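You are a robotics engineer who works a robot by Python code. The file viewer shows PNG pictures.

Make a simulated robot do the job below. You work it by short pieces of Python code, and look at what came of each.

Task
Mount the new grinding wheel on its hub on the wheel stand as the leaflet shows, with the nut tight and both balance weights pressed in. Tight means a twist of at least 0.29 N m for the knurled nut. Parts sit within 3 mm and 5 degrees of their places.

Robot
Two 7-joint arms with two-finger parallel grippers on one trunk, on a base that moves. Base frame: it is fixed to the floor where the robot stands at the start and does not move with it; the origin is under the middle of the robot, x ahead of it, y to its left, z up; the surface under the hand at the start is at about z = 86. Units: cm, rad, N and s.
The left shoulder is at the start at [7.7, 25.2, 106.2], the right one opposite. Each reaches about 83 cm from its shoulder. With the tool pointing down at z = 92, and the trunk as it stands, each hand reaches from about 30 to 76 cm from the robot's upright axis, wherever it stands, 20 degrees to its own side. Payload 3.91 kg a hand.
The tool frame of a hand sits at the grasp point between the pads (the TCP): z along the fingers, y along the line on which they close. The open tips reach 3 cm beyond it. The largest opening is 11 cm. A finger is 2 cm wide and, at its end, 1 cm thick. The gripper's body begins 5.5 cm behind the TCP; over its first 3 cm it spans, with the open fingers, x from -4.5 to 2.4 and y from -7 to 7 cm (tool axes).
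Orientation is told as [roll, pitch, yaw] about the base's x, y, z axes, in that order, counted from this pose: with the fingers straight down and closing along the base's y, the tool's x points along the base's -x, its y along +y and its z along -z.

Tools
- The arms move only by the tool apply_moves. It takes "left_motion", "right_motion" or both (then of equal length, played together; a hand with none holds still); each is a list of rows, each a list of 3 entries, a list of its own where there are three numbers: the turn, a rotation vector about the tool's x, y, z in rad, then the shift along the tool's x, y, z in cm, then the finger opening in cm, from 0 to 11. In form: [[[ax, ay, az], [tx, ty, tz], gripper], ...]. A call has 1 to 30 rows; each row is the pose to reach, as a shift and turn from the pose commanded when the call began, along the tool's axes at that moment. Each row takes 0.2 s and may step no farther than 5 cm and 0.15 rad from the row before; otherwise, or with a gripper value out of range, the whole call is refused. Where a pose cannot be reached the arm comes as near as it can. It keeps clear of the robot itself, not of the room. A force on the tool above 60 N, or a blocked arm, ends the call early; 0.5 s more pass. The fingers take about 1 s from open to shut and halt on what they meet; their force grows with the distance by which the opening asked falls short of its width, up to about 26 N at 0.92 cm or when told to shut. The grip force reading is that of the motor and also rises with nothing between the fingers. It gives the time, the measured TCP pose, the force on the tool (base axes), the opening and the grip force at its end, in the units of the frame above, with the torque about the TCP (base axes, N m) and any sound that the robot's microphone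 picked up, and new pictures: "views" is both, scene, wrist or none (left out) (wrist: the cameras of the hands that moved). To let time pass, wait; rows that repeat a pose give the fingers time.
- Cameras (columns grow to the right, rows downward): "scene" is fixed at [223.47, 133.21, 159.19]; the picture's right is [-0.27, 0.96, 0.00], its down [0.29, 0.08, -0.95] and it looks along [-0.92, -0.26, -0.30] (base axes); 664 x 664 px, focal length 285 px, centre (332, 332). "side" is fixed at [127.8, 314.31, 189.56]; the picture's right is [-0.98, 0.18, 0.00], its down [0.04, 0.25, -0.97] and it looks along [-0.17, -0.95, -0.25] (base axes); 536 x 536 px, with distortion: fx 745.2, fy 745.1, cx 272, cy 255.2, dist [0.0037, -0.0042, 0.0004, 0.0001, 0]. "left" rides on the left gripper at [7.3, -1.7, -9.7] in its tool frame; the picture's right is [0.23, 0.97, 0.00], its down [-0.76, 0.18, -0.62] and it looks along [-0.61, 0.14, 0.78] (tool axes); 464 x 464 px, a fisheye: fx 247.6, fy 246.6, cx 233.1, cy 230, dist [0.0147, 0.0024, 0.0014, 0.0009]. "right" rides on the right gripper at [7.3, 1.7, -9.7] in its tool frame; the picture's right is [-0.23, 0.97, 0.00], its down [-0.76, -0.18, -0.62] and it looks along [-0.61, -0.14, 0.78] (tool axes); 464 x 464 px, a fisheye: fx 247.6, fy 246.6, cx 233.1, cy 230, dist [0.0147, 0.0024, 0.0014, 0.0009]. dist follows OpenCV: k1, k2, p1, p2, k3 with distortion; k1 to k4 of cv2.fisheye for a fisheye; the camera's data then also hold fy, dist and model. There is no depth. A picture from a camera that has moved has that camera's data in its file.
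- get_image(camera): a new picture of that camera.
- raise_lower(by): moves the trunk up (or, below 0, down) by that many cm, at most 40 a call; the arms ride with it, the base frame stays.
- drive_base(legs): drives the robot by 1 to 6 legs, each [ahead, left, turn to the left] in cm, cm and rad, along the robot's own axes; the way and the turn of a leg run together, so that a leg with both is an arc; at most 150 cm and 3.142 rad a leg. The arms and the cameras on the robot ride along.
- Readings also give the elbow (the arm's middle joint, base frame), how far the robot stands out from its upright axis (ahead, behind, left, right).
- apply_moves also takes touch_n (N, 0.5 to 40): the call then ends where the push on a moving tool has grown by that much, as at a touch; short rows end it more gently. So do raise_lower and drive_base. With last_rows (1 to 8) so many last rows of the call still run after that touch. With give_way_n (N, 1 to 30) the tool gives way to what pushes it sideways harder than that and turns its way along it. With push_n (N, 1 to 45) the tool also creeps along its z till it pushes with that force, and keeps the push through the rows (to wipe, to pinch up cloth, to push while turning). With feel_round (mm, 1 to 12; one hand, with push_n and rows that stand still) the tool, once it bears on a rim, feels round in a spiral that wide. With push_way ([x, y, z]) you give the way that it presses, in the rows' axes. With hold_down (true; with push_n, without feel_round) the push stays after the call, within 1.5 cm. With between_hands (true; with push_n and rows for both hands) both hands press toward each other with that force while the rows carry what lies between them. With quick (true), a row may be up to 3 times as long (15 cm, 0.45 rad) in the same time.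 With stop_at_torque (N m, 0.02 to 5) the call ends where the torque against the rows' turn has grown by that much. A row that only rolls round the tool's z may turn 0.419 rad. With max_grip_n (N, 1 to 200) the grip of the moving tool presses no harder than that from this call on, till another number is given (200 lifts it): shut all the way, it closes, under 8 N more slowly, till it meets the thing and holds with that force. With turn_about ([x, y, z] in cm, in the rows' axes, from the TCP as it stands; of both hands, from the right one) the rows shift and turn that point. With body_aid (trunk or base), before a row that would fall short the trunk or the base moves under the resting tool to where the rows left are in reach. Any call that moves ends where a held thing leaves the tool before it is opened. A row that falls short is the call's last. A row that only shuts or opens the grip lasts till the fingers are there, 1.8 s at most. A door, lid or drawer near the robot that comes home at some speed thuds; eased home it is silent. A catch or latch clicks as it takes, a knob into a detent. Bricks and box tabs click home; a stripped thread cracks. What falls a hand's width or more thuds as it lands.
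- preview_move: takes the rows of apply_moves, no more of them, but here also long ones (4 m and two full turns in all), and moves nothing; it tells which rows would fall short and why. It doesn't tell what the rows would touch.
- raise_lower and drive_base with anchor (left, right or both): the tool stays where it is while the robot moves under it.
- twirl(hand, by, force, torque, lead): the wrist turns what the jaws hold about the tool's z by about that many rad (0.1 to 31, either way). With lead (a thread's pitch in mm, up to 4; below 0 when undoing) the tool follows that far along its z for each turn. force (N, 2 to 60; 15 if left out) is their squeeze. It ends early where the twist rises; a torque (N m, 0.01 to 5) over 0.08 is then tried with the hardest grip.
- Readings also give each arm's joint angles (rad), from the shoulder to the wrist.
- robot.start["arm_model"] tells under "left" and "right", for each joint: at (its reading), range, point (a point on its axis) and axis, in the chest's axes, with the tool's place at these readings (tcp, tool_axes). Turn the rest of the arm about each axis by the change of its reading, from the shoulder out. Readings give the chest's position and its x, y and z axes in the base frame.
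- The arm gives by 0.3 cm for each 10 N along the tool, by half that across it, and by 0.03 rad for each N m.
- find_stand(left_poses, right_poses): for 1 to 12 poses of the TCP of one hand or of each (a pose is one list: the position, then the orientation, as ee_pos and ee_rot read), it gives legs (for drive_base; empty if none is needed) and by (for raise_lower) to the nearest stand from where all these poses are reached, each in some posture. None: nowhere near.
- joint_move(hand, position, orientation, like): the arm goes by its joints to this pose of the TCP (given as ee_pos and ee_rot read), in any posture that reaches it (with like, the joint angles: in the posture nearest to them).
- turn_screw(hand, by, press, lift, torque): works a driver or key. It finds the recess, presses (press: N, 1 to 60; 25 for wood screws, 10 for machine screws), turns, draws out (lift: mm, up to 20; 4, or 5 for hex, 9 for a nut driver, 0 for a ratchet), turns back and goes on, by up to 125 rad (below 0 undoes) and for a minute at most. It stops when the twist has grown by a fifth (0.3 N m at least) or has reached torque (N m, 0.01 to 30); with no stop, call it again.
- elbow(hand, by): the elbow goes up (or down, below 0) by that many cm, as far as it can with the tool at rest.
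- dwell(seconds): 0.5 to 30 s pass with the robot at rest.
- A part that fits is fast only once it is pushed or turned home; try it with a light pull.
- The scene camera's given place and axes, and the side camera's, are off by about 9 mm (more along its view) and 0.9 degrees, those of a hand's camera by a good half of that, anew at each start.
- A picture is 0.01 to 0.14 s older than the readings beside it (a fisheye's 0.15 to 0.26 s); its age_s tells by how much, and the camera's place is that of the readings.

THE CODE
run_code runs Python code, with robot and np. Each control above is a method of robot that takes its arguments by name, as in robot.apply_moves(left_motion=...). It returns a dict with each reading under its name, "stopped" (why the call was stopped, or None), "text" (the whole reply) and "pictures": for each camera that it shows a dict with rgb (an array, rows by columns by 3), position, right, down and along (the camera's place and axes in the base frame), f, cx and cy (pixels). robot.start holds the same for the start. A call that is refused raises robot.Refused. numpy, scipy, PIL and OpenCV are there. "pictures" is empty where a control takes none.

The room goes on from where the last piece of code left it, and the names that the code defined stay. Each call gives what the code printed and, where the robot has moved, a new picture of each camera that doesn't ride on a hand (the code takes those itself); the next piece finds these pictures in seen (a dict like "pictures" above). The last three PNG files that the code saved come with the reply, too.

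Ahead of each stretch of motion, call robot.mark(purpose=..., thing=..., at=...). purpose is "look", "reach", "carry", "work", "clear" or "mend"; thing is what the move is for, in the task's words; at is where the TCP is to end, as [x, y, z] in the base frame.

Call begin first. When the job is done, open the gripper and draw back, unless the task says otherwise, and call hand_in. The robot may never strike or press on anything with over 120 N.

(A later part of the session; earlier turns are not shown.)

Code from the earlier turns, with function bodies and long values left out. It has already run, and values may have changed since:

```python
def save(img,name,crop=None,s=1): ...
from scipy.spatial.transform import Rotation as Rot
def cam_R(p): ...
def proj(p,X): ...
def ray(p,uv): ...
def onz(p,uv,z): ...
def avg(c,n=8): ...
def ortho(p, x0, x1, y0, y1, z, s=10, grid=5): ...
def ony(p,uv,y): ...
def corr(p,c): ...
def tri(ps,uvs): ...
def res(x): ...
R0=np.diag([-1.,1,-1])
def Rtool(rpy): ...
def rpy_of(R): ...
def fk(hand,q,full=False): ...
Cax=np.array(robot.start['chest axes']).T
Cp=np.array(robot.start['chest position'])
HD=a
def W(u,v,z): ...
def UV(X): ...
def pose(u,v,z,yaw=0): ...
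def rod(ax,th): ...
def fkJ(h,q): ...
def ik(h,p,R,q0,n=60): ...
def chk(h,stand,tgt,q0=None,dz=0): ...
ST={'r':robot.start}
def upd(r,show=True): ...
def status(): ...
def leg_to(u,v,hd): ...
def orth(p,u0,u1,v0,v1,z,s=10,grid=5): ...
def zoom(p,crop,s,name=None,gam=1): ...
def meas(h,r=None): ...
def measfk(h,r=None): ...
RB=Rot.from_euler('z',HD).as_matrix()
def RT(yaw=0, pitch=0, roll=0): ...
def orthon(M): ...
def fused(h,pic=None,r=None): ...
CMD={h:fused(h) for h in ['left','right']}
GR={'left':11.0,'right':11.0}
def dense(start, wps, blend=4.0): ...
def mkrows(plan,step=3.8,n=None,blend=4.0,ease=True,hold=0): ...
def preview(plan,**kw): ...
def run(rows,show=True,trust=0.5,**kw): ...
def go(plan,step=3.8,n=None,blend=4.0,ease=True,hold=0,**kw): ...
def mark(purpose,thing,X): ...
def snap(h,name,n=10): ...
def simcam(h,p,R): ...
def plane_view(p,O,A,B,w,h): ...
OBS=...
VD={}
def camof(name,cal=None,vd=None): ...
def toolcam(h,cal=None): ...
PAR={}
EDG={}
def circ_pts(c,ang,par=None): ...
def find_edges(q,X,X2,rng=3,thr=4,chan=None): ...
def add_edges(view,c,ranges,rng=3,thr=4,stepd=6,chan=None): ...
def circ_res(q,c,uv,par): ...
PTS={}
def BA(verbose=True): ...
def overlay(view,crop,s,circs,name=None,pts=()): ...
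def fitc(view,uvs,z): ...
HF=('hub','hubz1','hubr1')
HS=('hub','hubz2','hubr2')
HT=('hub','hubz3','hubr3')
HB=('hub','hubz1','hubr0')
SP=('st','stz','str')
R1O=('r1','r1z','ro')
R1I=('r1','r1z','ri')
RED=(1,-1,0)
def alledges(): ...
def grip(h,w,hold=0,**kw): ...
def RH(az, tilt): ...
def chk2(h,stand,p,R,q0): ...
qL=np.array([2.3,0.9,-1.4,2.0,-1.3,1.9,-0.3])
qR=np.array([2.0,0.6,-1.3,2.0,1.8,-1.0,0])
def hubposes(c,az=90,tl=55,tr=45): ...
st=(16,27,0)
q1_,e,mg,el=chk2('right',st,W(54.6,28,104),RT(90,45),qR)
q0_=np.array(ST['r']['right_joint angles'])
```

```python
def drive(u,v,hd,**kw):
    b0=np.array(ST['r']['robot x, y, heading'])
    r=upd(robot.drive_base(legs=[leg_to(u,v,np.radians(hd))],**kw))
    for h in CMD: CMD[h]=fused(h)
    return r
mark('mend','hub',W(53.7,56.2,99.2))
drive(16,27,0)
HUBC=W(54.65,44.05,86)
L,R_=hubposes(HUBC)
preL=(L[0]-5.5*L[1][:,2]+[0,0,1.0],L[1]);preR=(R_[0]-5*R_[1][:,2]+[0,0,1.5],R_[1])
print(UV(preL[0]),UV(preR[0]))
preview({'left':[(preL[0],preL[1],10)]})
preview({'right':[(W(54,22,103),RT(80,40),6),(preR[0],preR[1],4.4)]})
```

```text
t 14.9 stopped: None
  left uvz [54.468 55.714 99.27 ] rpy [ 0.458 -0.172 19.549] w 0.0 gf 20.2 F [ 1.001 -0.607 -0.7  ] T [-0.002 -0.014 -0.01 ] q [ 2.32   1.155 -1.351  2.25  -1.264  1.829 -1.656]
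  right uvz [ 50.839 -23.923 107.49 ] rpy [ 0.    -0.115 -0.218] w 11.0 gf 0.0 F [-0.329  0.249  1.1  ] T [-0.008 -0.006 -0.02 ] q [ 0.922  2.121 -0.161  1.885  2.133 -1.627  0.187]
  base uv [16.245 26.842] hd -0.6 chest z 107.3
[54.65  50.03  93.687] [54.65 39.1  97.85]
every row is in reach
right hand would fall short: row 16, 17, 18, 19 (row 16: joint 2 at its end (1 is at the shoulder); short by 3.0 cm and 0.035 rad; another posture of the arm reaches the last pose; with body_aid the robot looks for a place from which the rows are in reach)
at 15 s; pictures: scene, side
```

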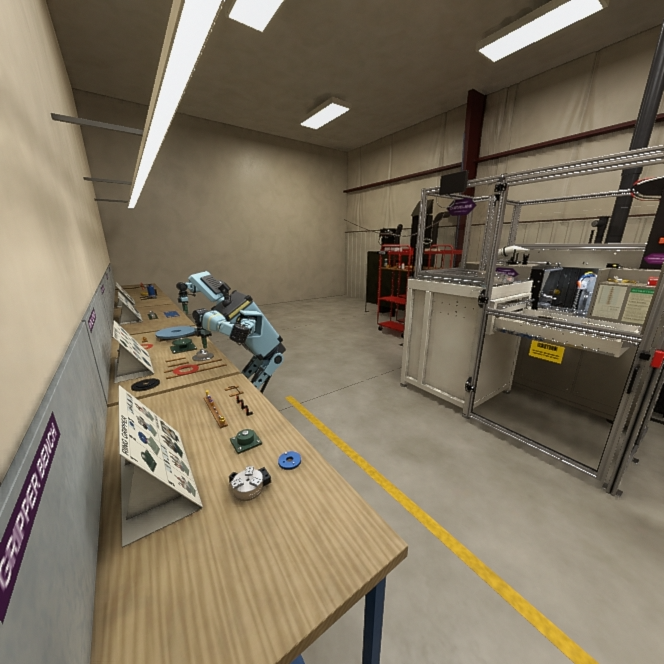

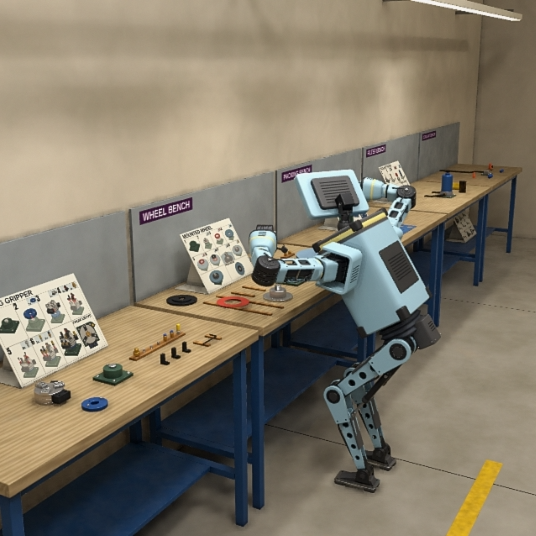

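```python
st=(16.245,26.84,-0.6)
pe,Re=W(57,16,106),RT(90,35)
q1_,e,mg,el=chk2('right',st,pe,Re,qR);print(q1_,e,mg)
for t in np.linspace(0,1,7):
    p_,R_,_,pts=fkJ('right',q0_+(q1_-q0_)*t); print(np.round(Cp+Cax@p_+[st[0],st[1],0],1),np.round((Cax@R_)[:,2],2),'elbow',np.round(Cp+Cax@pts[3]+[st[0],st[1],0]))
mark('mend','hub',pe)
try:
    upd(robot.joint_move(hand='right',position=[float(x) for x in pe],orientation=[float(x) for x in rpy_of(Re)],like=[float(x) for x in q1_]))
    CMD['right']=fused('right'); print(UV(CMD['right'][0]))
    p=snap('right','R2',12);save(p['rgb'],'a.png',None,2.4)
    p=snap('left','L6',12);save(p['rgb'],'b.png',None,2.4)
except robot.Refused as ex: print('refused',ex)
```

```text
[ 2.222  0.841 -1.157  2.109  2.025 -1.35  -0.23 ] 1.9131948672901813e-14 0.40475548679475004
[ 51.3 -23.9 107.4] [ 0. -0. -1.] elbow [ 21. -27. 123.]
[ 52.6 -22.  103.3] [ 0.09  0.21 -0.97] elbow [ 21. -30. 116.]
[ 55.6 -17.1 100.6] [ 0.14  0.39 -0.91] elbow [ 24. -32. 110.]
[ 58.6  -9.8 100.2] [ 0.14  0.53 -0.84] elbow [ 29. -31. 106.]
[ 60.4  -1.  101.7] [ 0.1   0.61 -0.79] elbow [ 36. -29. 104.]
[ 59.9   8.1 104.1] [ 0.04  0.63 -0.78] elbow [ 43. -26. 105.]
[ 57.1  16.4 106. ] [-0.01  0.57 -0.82] elbow [ 48. -21. 109.]
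t 18.4 stopped: None
  left uvz [54.562 55.917 99.35 ] rpy [ 0.458 -0.057 19.549] w 0.0 gf 20.5 F [0.905 0.471 0.1  ] T [ 0.017 -0.037  0.01 ] q [ 2.316  1.157 -1.353  2.251 -1.267  1.827 -1.656]
  right uvz [ 56.922  16.036 106.   ] rpy [ -0.    -34.836  90.022] w 11.0 gf 0.1 F [ 0.329 -0.249  0.6  ] T [-0.005  0.022 -0.01 ] q [ 2.164  0.833 -1.091  2.11   1.998 -1.391 -0.215]
  base uv [16.242 26.878] hd -0.6 chest z 107.32
[ 56.979  15.996 106.025]
at 18 s; pictures: scene, side, a.png, b.png
```

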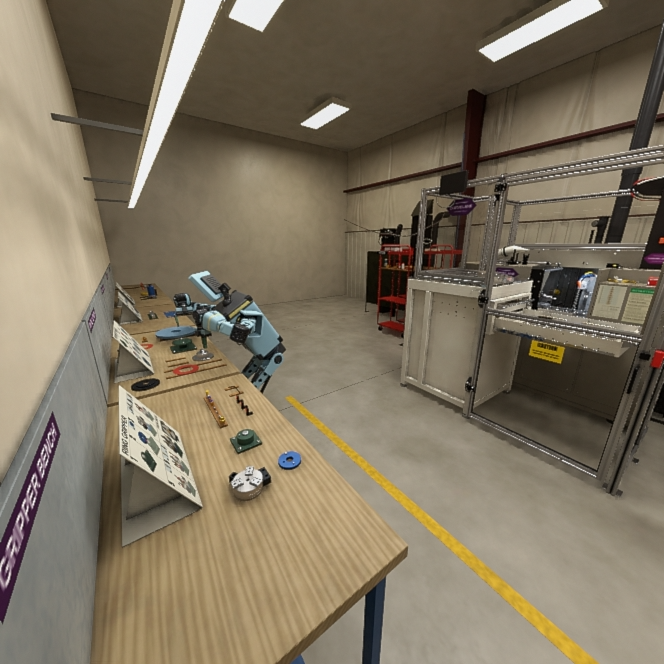

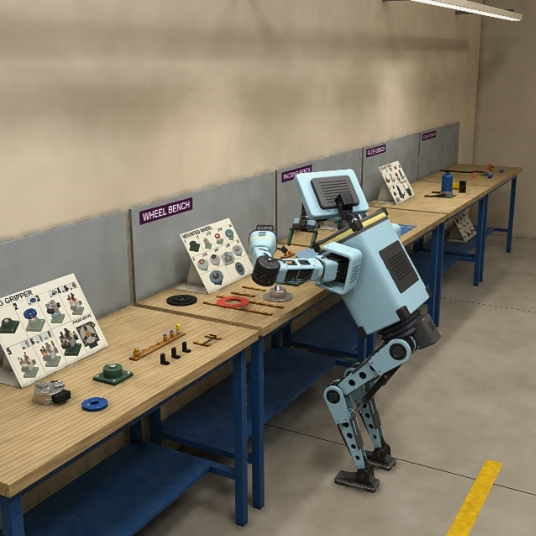

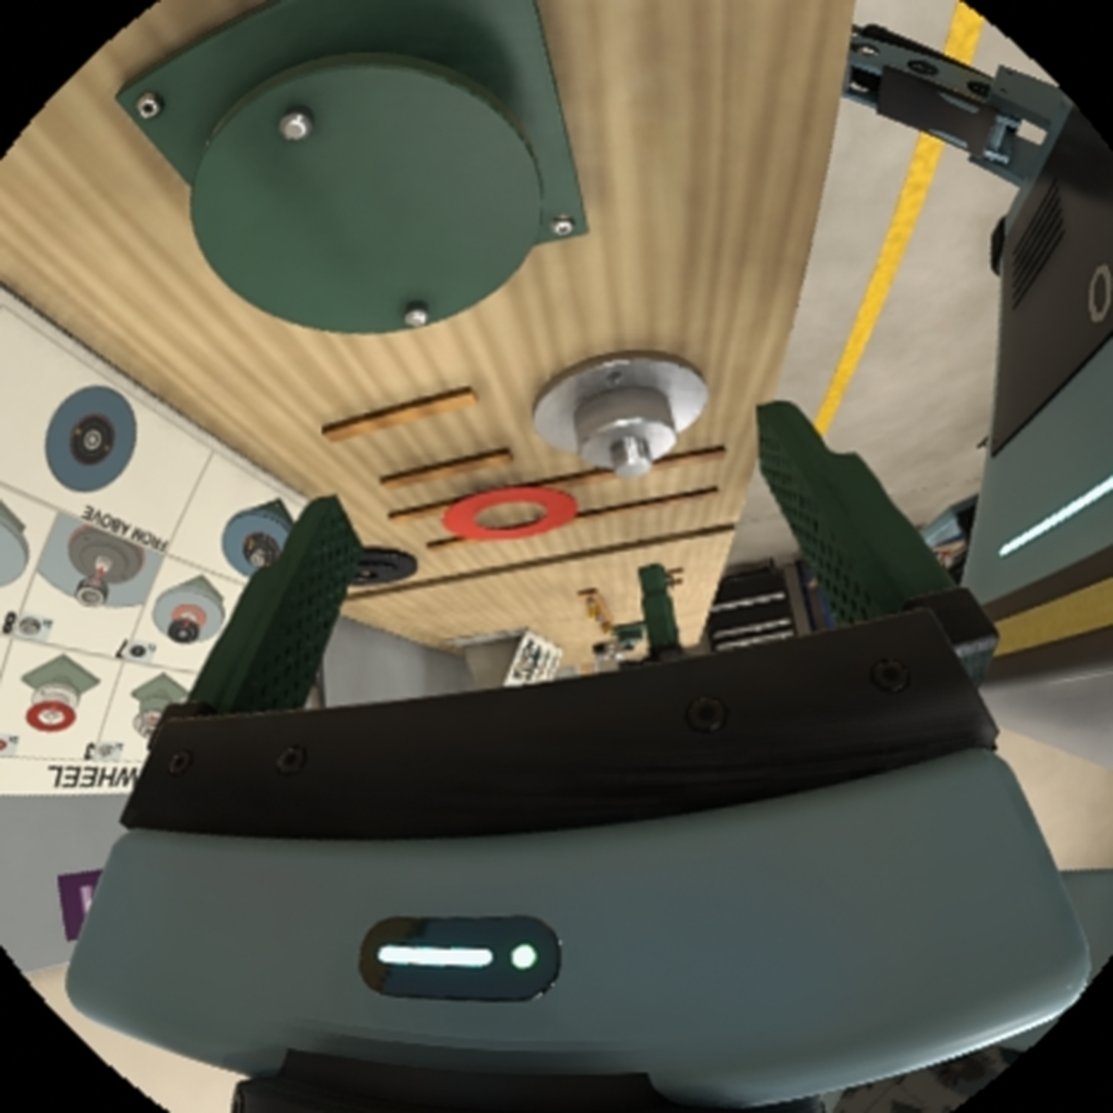

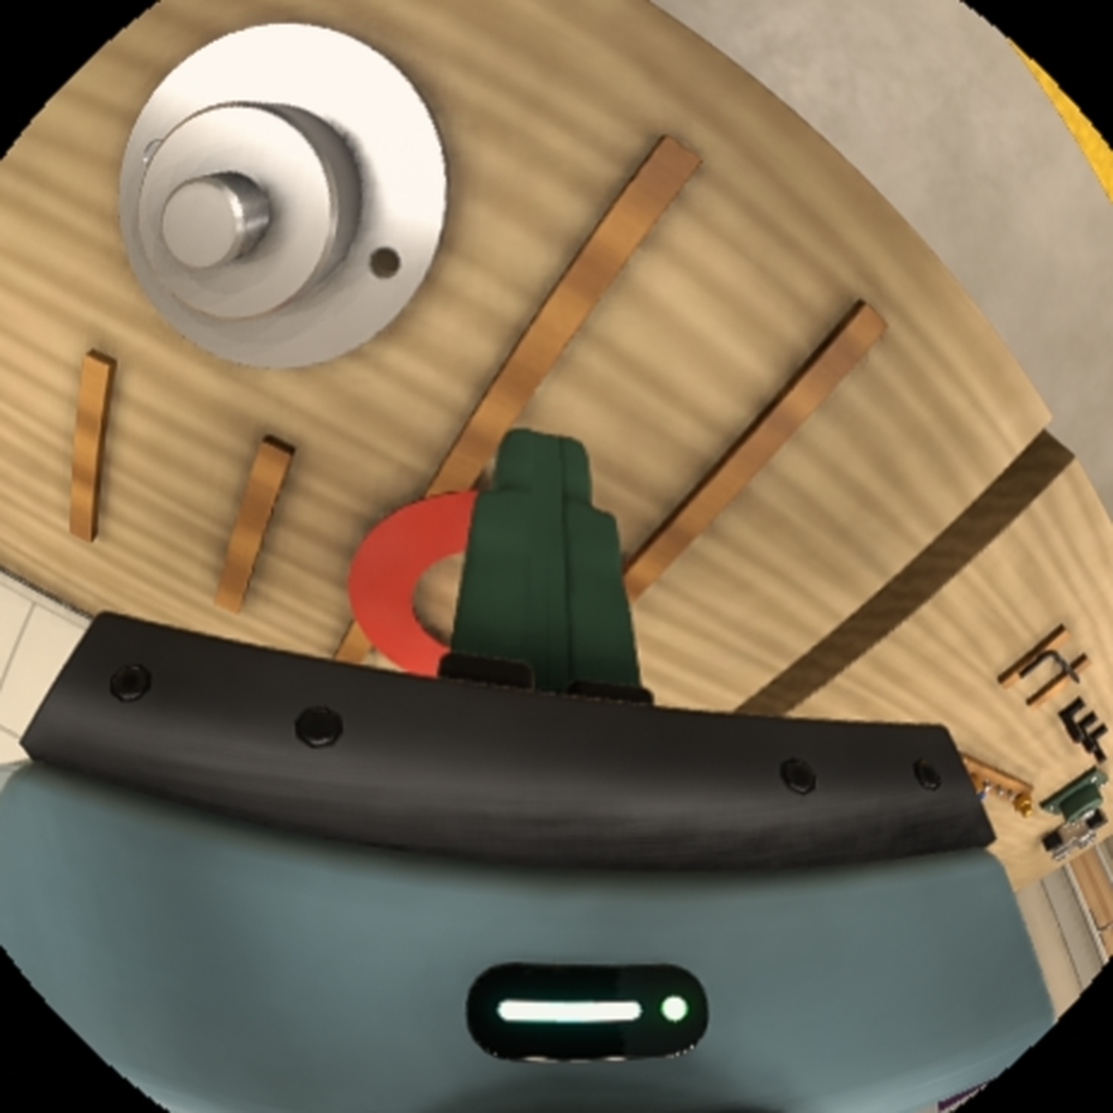

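```python
overlay('R2',(40,10,260,150),5.5,[SP],'a.png',[PTS[n] for n in ['pin1','pin2','S1','S2','S3','C2','C3']])
overlay('R2',(125,135,310,235),7,[HF,HS,HT,R1O],'b.png',[PTS[n] for n in ['hh','r4nl','r4fl','r4fr','r3nl','r3nr']])
overlay('L6',(20,0,200,260),4.5,[HF,HS,HT,R1O],'c.png',[PTS[n] for n in ['hh','r4nl','r4fl','r4fr','r3nl','r3nr']])
```

```text
at 18 s; pictures: a.png, b.png, c.png
```

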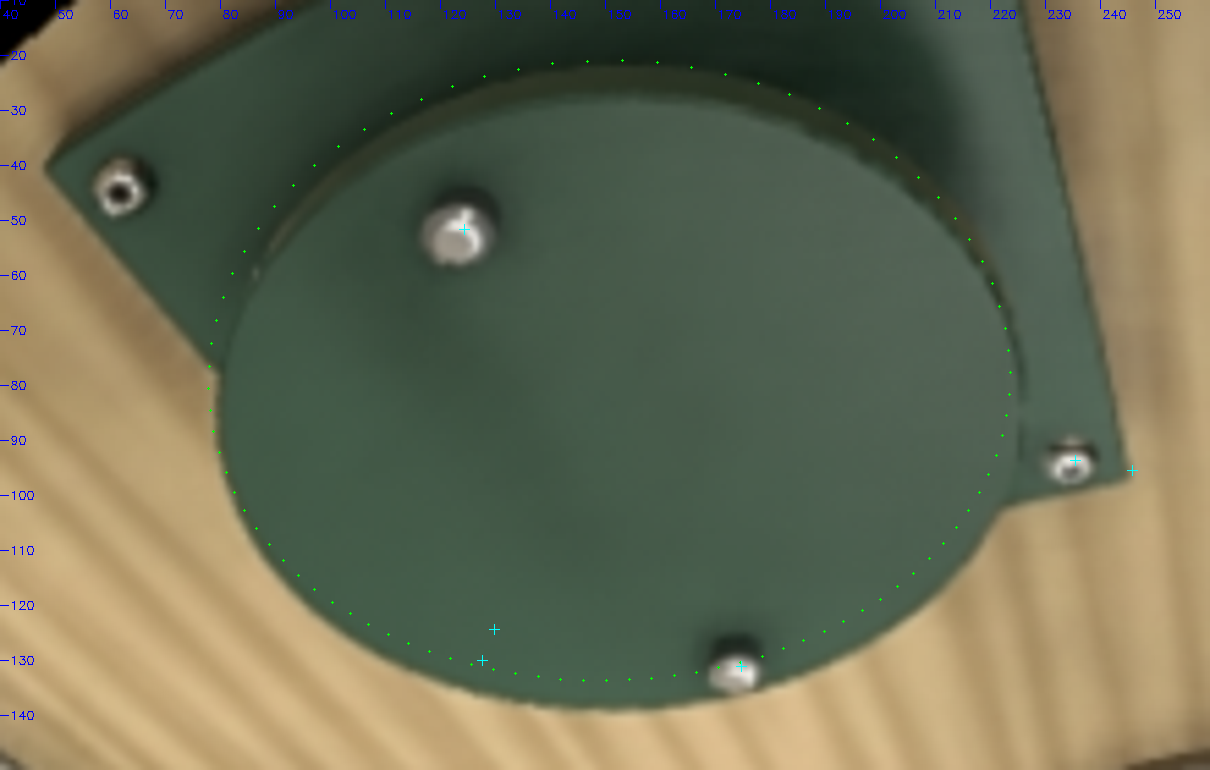

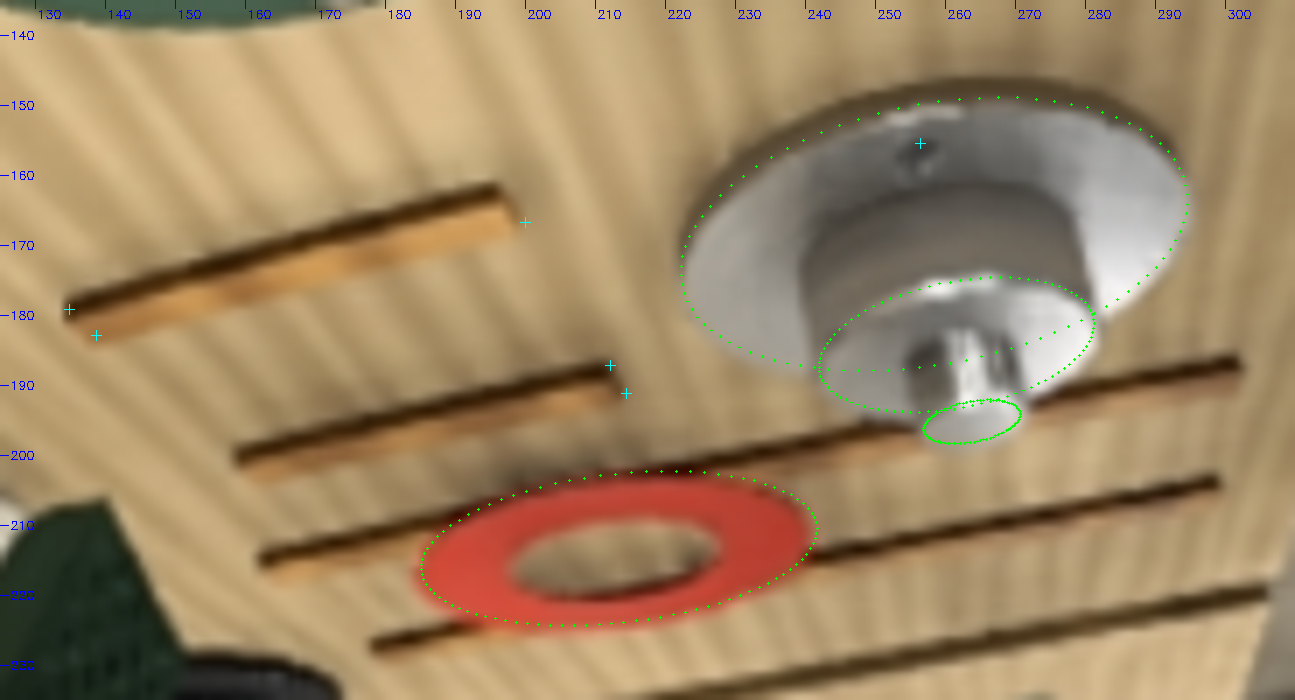

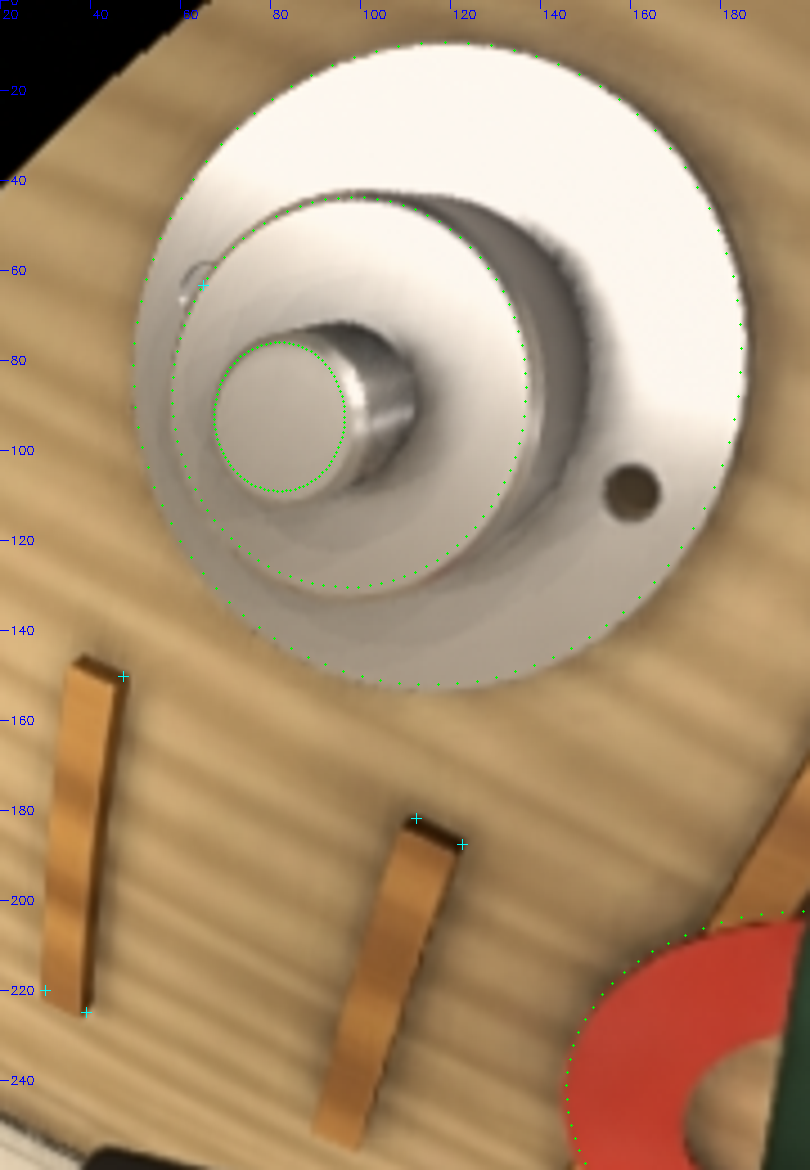

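```python
OBS['pin1']={'L1':(274.4,158.9),'L5':(87,156),'R2':(172.9,133.6)}
OBS['pin2']={'L1':(177.4,137.4),'R2':(122.6,54.5)}
OBS['S2'].update(L5=(160.2,75.6),R2=(234.6,95.6));OBS['S3'].update(L5=(106.2,195.3))
OBS['S4']={'L1':(166,171.2),'R2':(61.7,45)}
OBS['C2'].update(L5=(179.3,70),R2=(245.3,96.8));OBS['C3'].update(L5=(113.2,205.2))
OBS['C4']={'L1':(157.7,175.6),'R2':(48,41)}
OBS['r4nl'].update(L6=(45.2,152),R2=(199.3,168.3));OBS['r4nl'].pop('R0')
OBS['r4fl'].update(L6=(37.8,225.7),R2=(138.3,184.7));OBS['r4fr'].update(L6=(28.7,221.5),R2=(134.5,181))
OBS['r3nl'].update(L6=(121,190),R2=(214,192.3));OBS['r3nr'].update(L6=(109.5,184.3),R2=(212,189))
OBS['r3fl'].update(L6=(99,255.7));OBS['r3fr'].update(L6=(89,251.3))
OBS['r1nl'].update(L6=(703/2.4,161/2.4));OBS['r1nl'].pop('L0');OBS['r1nr'].pop('L0');OBS['r1nr'].update(L6=(668/2.4,136/2.4))
OBS['hhb']={'L5':(305.6,153.8),'R2':(256,157)}
OBS['lfnut'].update(R2=(92/2.4,439/2.4))
for n in ['r3fl','r3fr']: PTS.pop(n)
PAR.update(stu=62.12,stv=17.17,stz=91.7,str=6.72,hb2u=54.58,hb2v=44.1,hubz00=86.0)
def hubc(n): return (n,'hubz1','hubr1'),(n,'hubz2','hubr2'),(n,'hubz3','hubr3')
HF2,HS2,HT2=hubc('hb2')
def edges2():
    add_edges('L1',SP,[(-35,25)],2,4);add_edges('R2',SP,[(-20,110),(-130,-60)],2.5,3);add_edges('L5',SP,[(-25,25),(70,130)],2.5,3)
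    add_edges('L5',HF2,[(-180,20),(130,180)],2.5,4);add_edges('L5',HS2,[(-170,-50)],2.5,4)
    add_edges('L6',HF2,[(0,250)],2.5,4);add_edges('L6',HS2,[(150,230)],1.5,4);add_edges('L6',HT2,[(0,360)],2,3,12)
    add_edges('R2',HF2,[(0,50),(140,200)],2,4)
    add_edges('L5',HT2,[(-200,-20)],2,3,12)
    add_edges('R2',R1O,[(0,360)],2,4,10,chan=RED);add_edges('R2',R1I,[(0,360)],2,4,10,chan=RED)
    add_edges('L6',R1O,[(-150,-50)],2.5,4,chan=RED);add_edges('L6',R1I,[(-140,-50)],2.5,4,chan=RED)
    add_edges('L5',R1O,[(110,250)],2.5,4,chan=RED);add_edges('L5',R1I,[(120,240)],2.5,4,chan=RED)
edges2();BA(False);edges2();alledges();sd=BA()
for n in ['pin1','pin2','hhb','S1','S2','S3','S4','r4nl','r3nl','r1nl']: print(n,UV(PTS[n]),sd[2][n])
print('hole left',UV(onz(camof('L6'),(160.4,109.3),PAR['hubz1'])))
for v in VD: print(v,np.degrees(UV(VD[v][:3])),UV(VD[v][3:]))
overlay('R2',(40,10,310,235),4.5,[SP,HF2,HS2,HT2,R1O],'a.png',[PTS[n] for n in ['pin1','pin2','S4','S2','C2','hhb']])
overlay('L6',(20,0,200,260),4,[HF2,HS2,HT2,R1O],'c.png')
```

```text
cost 181.82347076373904 1456
scene [-0.694 -0.577 -0.008  0.18  -0.09   0.147] +- [0.296 0.166 0.48  0.604 0.586 0.598]
side [ 0.129  0.136 -0.139 -0.141 -0.164 -0.024] +- [0.098 0.098 0.276 0.575 0.577 0.572]
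left [ 0.047 -0.586 -0.68   0.352 -0.038  0.215] +- [0.074 0.067 0.057 0.03  0.053 0.058]
right [-0.557  0.135 -0.224  0.423 -0.083 -0.571] +- [0.077 0.067 0.066 0.032 0.057 0.067]
big: [(('r3nr', 'L1'), np.float64(1.7)), (('pin1', 'R2'), np.float64(1.5)), ((('hub', 'hubz1', 'hubr0'), 'L3'), np.float64(1.7)), ((('st', 'stz', 'str'), 'L5'), np.float64(2.8))]
{'hb2u': '54.42(0.05)', 'hb2v': '44.09(0.05)', 'hubr0': '3.76(0.01)', 'hubr1': '6.75(0.01)', 'hubr2': '3.58(0.01)', 'hubr3': '1.29(0.01)', 'hubu': '54.59(0.05)', 'hubv': '43.89(0.05)', 'hubz1': '86.86(0.07)', 'hubz2': '89.86(0.07)', 'hubz3': '91.85(0.07)', 'r1u': '67.84(0.06)', 'r1v': '60.76(0.07)', 'r1z': '86.77(0.08)', 'r2u': '86.69(0.07)', 'r2v': '-4.88(0.05)', 'r2z': '86.09(0.09)', 'ri': '3.81(0.01)', 'ro': '7.18(0.02)', 'str': '6.80(0.02)', 'stu': '61.98(0.05)', 'stv': '17.05(0.05)', 'stz': '91.75(0.07)', 'tipw': '0.95(0.02)', 'tipy': '5.57(0.04)', 'tipz': '2.92(0.09)', 'whb': '3.83(0.01)', 'whr': '14.99(0.02)', 'whu': '60.98(0.06)', 'whv': '-19.85(0.04)', 'whz': '90.45(0.08)', 'whz0': '88.56(0.08)'}
pin1 [62.198 22.408 92.528] [0.065 0.047 0.085]
pin2 [62.115 11.928 92.698] [0.073 0.048 0.123]
hhb [54.355 38.928 86.811] [0.097 0.08  0.156]
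S1 [55.283 10.383 87.384] [0.069 0.053 0.116]
S2 [55.335 24.018 87.401] [0.058 0.041 0.078]
S3 [68.984 23.94  87.35 ] [0.078 0.072 0.11 ]
S4 [69.002 10.31  87.287] [0.109 0.078 0.185]
r4nl [64.24  38.873 86.55 ] [0.07  0.058 0.091]
r3nl [64.351 48.88  86.605] [0.081 0.056 0.092]
r1nl [45.349 56.919 86.501] [0.073 0.084 0.147]
hole left [[54.505 49.276 86.86 ]]
L0 [ 0.02  -0.031  0.076] [0.012 0.055 0.014]
L1 [-0.045  0.027  0.008] [0.074 0.003 0.016]
L2 [ 0.101  0.064 -0.047] [-0.002  0.01  -0.033]
L3 [ 0.071 -0.031 -0.1  ] [ 0.091 -0.085  0.052]
R0 [-0.001 -0.012  0.049] [-0.008  0.007  0.072]
R1 [-0.027 -0.012 -0.032] [-0.004 -0.004 -0.005]
L5 [-0.007  0.001  0.088] [-0.022 -0.033  0.018]
L6 [ 0.021  0.017 -0.004] [-0.075  0.004 -0.137]
R2 [-0.046  0.055  0.002] [-0.03   0.003 -0.051]
at 18 s; pictures: a.png, c.png
```

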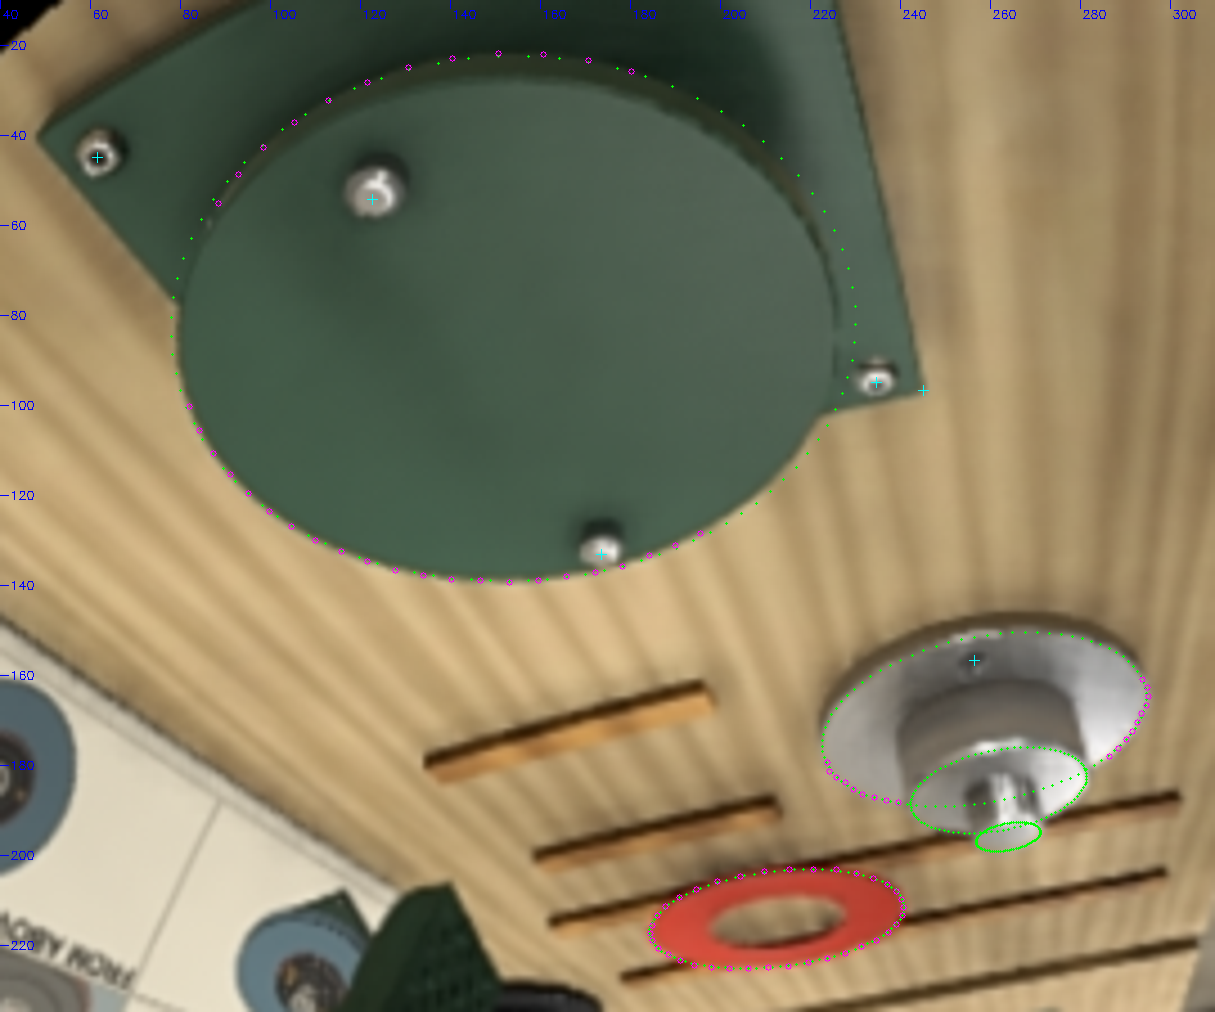

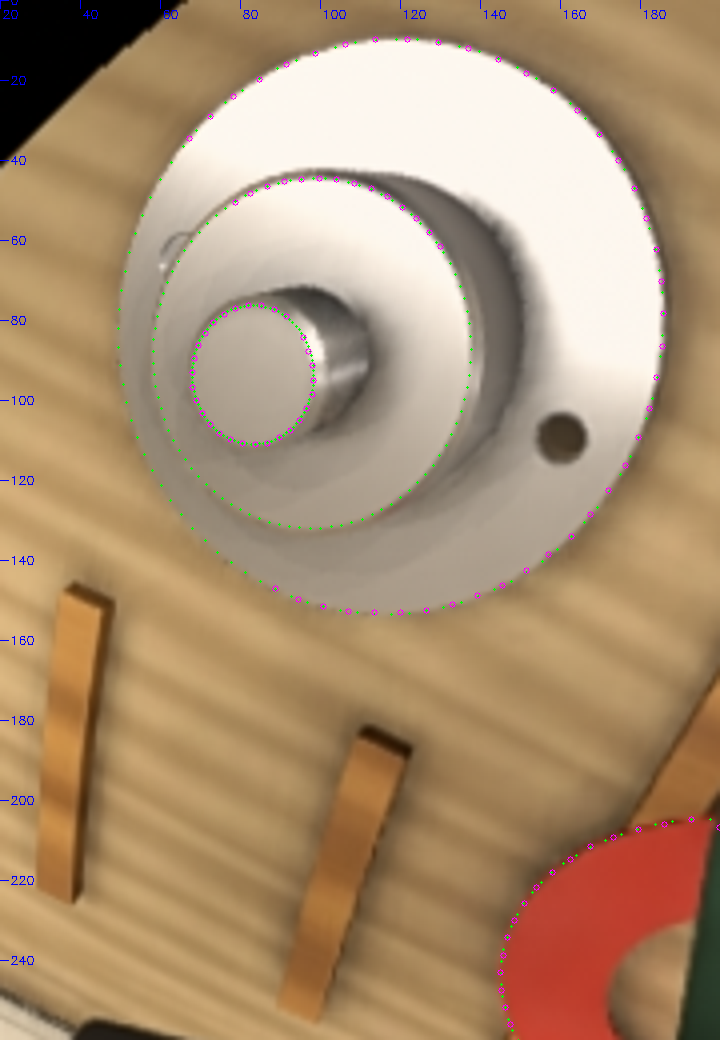

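```python
for v in ['L1','R2','L5']: EDG.pop((v,SP))
PAR.update(stu=62.15,stv=17.17,stz=92.0,str=6.5)
add_edges('L1',SP,[(-35,25)],2,4);add_edges('R2',SP,[(10,110),(-130,-60)],1.8,3);add_edges('L5',SP,[(-25,25)],2,3)
sd=BA(False);print({k:round(PAR[k],2) for k in ['stu','stv','stz','str','hb2u','hb2v','hubz1']},UV(PTS['pin1']),UV(PTS['pin2']))
def hubposes(c,az=90,tl=55,tr=45):
    RL=RH(-az,tl);RR_=RT(az,tr)
    return (c+[0,0,2.65]-1.8*RL[:,2],RL),(c+[0,0,5.65]-1.8*RR_[:,2],RR_)
HUBC=W(PAR['hb2u'],PAR['hb2v'],86)
L,R_=hubposes(HUBC)
preL=(L[0]-3.5*L[1][:,2]+[0,0,1.0],L[1]);preR=(R_[0]-3*R_[1][:,2]+[0,0,0.7],R_[1])
plan={'left':[(preL[0]-3*L[1][:,2]+[0,0,2],preL[1],10),(preL[0],preL[1],9.6)],'right':[(W(55,33,100),RT(90,43),6),(preR[0],preR[1],4.6)]}
preview(plan)
preview({'left':plan['left']+[(L[0],L[1],9.2)],'right':plan['right']+[(R_[0],R_[1],4.4)]})
```

```text
{'stu': np.float64(62.16), 'stv': np.float64(17.12), 'stz': np.float64(91.88), 'str': np.float64(6.54), 'hb2u': np.float64(54.42), 'hb2v': np.float64(44.1), 'hubz1': np.float64(86.88)} [62.209 22.413 92.538] [62.154 11.939 92.599]
every row is in reach
every row is in reach
at 18 s; pictures: scene, side
```

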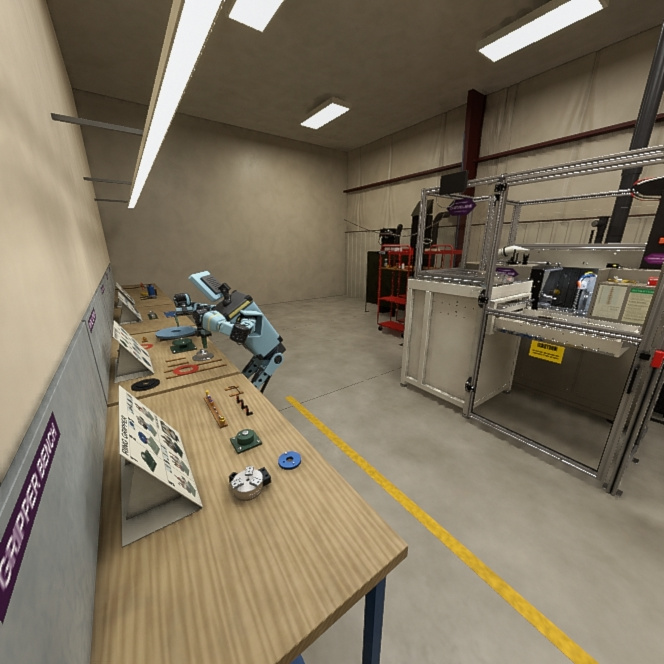

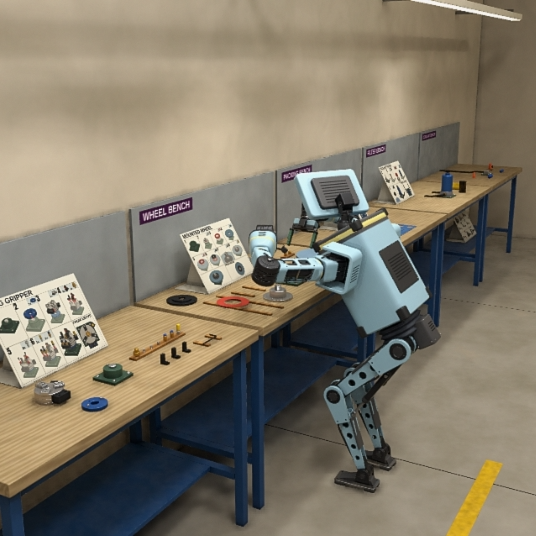

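```python
CMD['left']=fused('left')
mark('mend','hub',L[0])
go(plan)
p=snap('left','L7',10);a_=overlay('L7',(0,0,464,320),2.4,[HF2,HS2,HT2],'a.png')
p=snap('right','R3',10);a_=overlay('R3',(0,0,464,320),2.4,[HF2,HS2,HT2],'b.png')
```

```text
t 22.0 stopped: None
  left uvz [54.182 48.426 92.68 ] rpy [ 0.115 55.004 90.08 ] w 9.56 gf 0.0 F [-0.171 -0.266 -0.6  ] T [ 0.019 -0.023  0.   ] q [ 1.909  1.431 -1.421  2.265 -0.859  0.894 -1.035]
  right uvz [54.605 40.798 95.75 ] rpy [ -0.172 -45.034  90.194] w 4.62 gf 0.1 F [0.186 0.407 1.2  ] T [0.003 0.028 0.   ] q [ 2.033  0.223 -1.382  1.976  1.403 -0.988  0.194]
  base uv [16.242 26.878] hd -0.6 chest z 107.28
  > left joints allow a turn about the tool's z of: [1.92, -4.014]
  > right joints allow a turn about the tool's z of: [3.142, -3.142]
   left fused [54.232 48.346 92.725] minus aim [-0.189 -0.092  0.035] rot deg [ 0.038  0.077 -0.047]
   right fused [54.631 40.779 95.774] minus aim [0.21  0.078 0.03 ] rot deg [-0.017 -0.125  0.078]
at 22 s; pictures: scene, side, a.png, b.png
```

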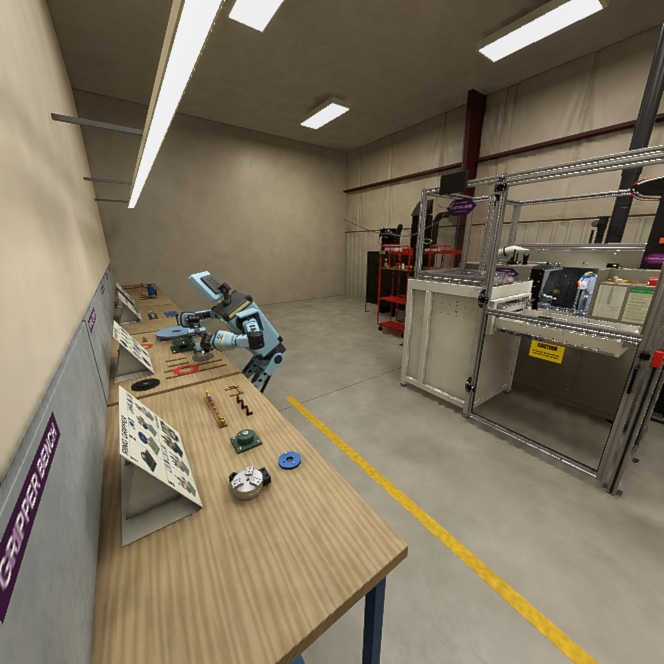

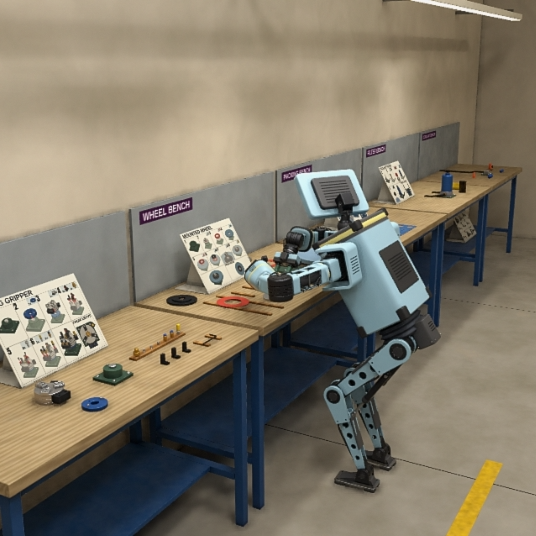

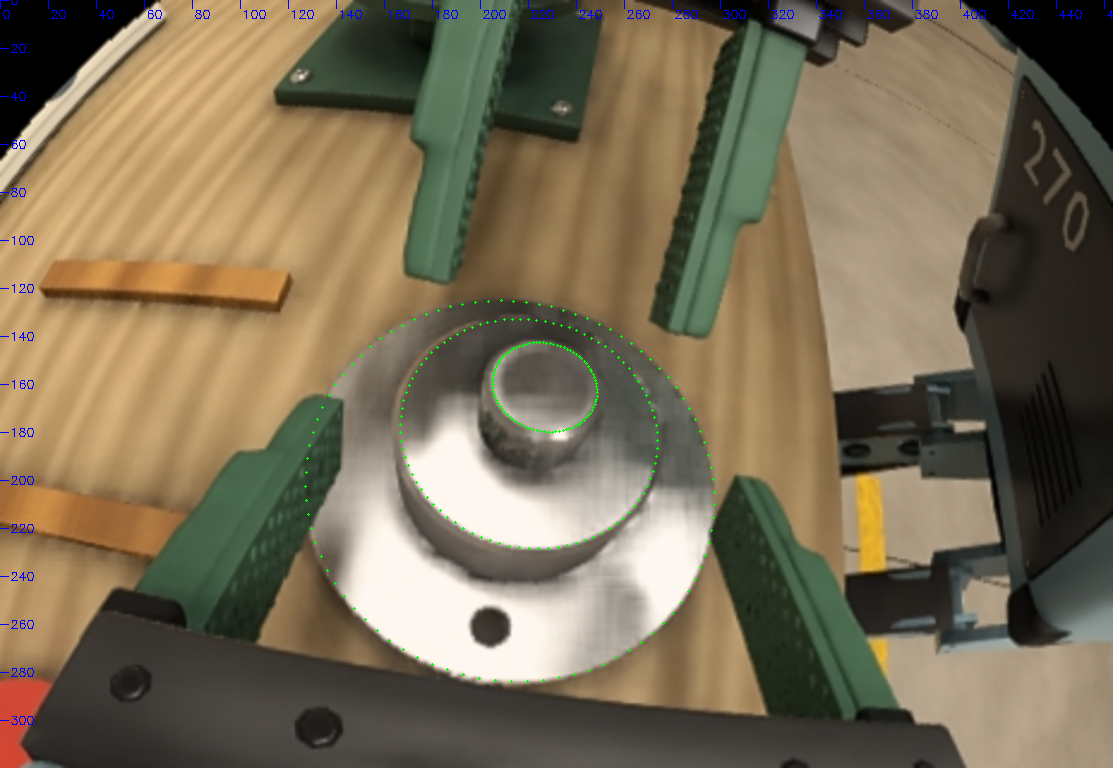

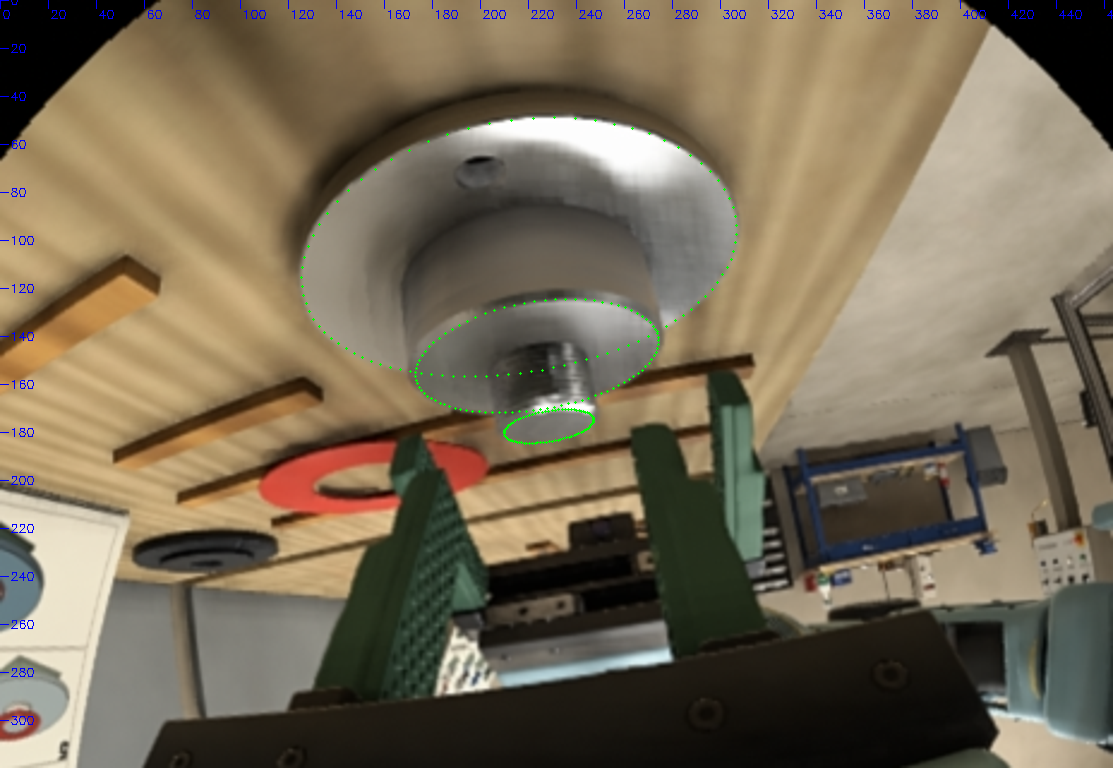

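```python
for h in CMD: CMD[h]=fused(h)
mark('mend','hub',L[0])
go({'left':[(L[0],L[1],8.8)],'right':[(R_[0],R_[1],4.2)]},step=1.8)
run({'left_motion':[[[0,0,0],[0,0,0],0]],'right_motion':[[[0,0,0],[0,0,0],0]]})
snap('left','L8',8);snap('right','R4',8)
def both(d,yaw=0,c=None,g=None):
    Rz=Rot.from_euler('z',yaw,degrees=True).as_matrix(); out={}
    for h in CMD:
        p0,Rs=CMD[h]; cc=p0 if c is None else c
        out[h]=(cc+Rz@(p0-cc)+W(*d),Rz@Rs,GR[h] if g is None else g)
    return out
def plan2(*ws): return {h:[w[h] for w in ws] for h in CMD}
mark('carry','hub',CMD['left'][0]+W(7.7,-26.9,5.9))
go(plan2(both((0,0,1.2))),n=4,trust=1)
snap('left','L9',8);snap('right','R5',8)
overlay('L9',(0,0,464,320),2.4,[HF2,HS2,HT2],'a.png');overlay('R5',(0,0,464,320),2.4,[HF2,HS2,HT2],'b.png');
```

```text
t 23.5 stopped: None
  left uvz [54.409 45.67  89.74 ] rpy [-0.344 55.176 89.564] w 8.88 gf 0.0 F [-0.437 -0.095  0.3  ] T [ 0.005 -0.022 -0.02 ] q [ 1.934  1.353 -1.555  2.272 -0.942  0.771 -1.019]
  right uvz [54.355 42.817 93.   ] rpy [  0.229 -45.149  89.621] w 4.21 gf 0.0 F [-0.047  0.219 -0.2  ] T [-0.02   0.009 -0.01 ] q [ 1.993  0.173 -1.44   1.936  1.328 -0.944  0.215]
  base uv [16.242 26.878] hd -0.6 chest z 107.35
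  > left joints allow a turn about the tool's z of: [2.094, -4.363]
  > right joints allow a turn about the tool's z of: [3.142, -3.316]
   left fused [54.463 45.641 89.757] minus aim [0.042 0.071 0.074] rot deg [-0.174 -0.204 -0.078]
   right fused [54.366 42.798 92.927] minus aim [-0.055 -0.025  0.004] rot deg [ 0.113  0.142 -0.171]
t 24.5 stopped: None
  left uvz [54.359 45.669 89.74 ] rpy [-0.115 55.233 89.621] w 7.52 gf 25.7 F [-3.128  1.976  0.3  ] T [-0.03  -0.011  0.   ] q [ 1.934  1.351 -1.555  2.274 -0.942  0.773 -1.018]
  right uvz [54.417 42.803 92.99 ] rpy [  0.115 -45.149  89.621] w 2.9 gf 26.1 F [ 2.483 -0.056  0.2  ] T [ 0.08  -0.115 -0.15 ] q [ 1.993  0.173 -1.44   1.936  1.326 -0.944  0.215]
  base uv [16.242 26.878] hd -0.6 chest z 107.35
  > left joints allow a turn about the tool's z of: [2.094, -4.363]
  > right joints allow a turn about the tool's z of: [3.142, -3.316]
   left fused [54.435 45.625 89.731] minus aim [-0.006  0.019  0.012] rot deg [-0.121 -0.003 -0.176]
   right fused [54.418 42.8   92.92 ] minus aim [ 0.024 -0.011 -0.005] rot deg [ 0.065 -0.018 -0.139]
t 25.6 stopped: None
  left uvz [54.465 45.536 90.39 ] rpy [ 0.172 54.66  89.851] w 7.52 gf 26.0 F [ -4.154  -0.26  -11.4  ] T [ 0.173 -0.04   0.07 ] q [ 1.95   1.353 -1.539  2.279 -0.941  0.792 -0.99 ]
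  right uvz [54.384 42.892 93.69 ] rpy [  0.344 -44.748  89.22 ] w 2.9 gf 25.6 F [  3.156  -0.414 -11.4  ] T [-0.105 -0.046 -0.17 ] q [ 2.009  0.168 -1.426  1.934  1.344 -0.963  0.225]
  base uv [16.242 26.878] hd -0.6 chest z 107.33
  > left joints allow a turn about the tool's z of: [2.094, -4.014]
  > right joints allow a turn about the tool's z of: [3.142, -3.142]
   left fused [54.488 45.673 90.489] minus aim [ 0.049  0.058 -0.437] rot deg [ 0.38   0.173 -0.131]
   right fused [54.475 42.833 93.693] minus aim [ 0.07   0.028 -0.429] rot deg [-0.41   0.192 -0.368]
at 26 s; pictures: scene, side, a.png, b.png
```

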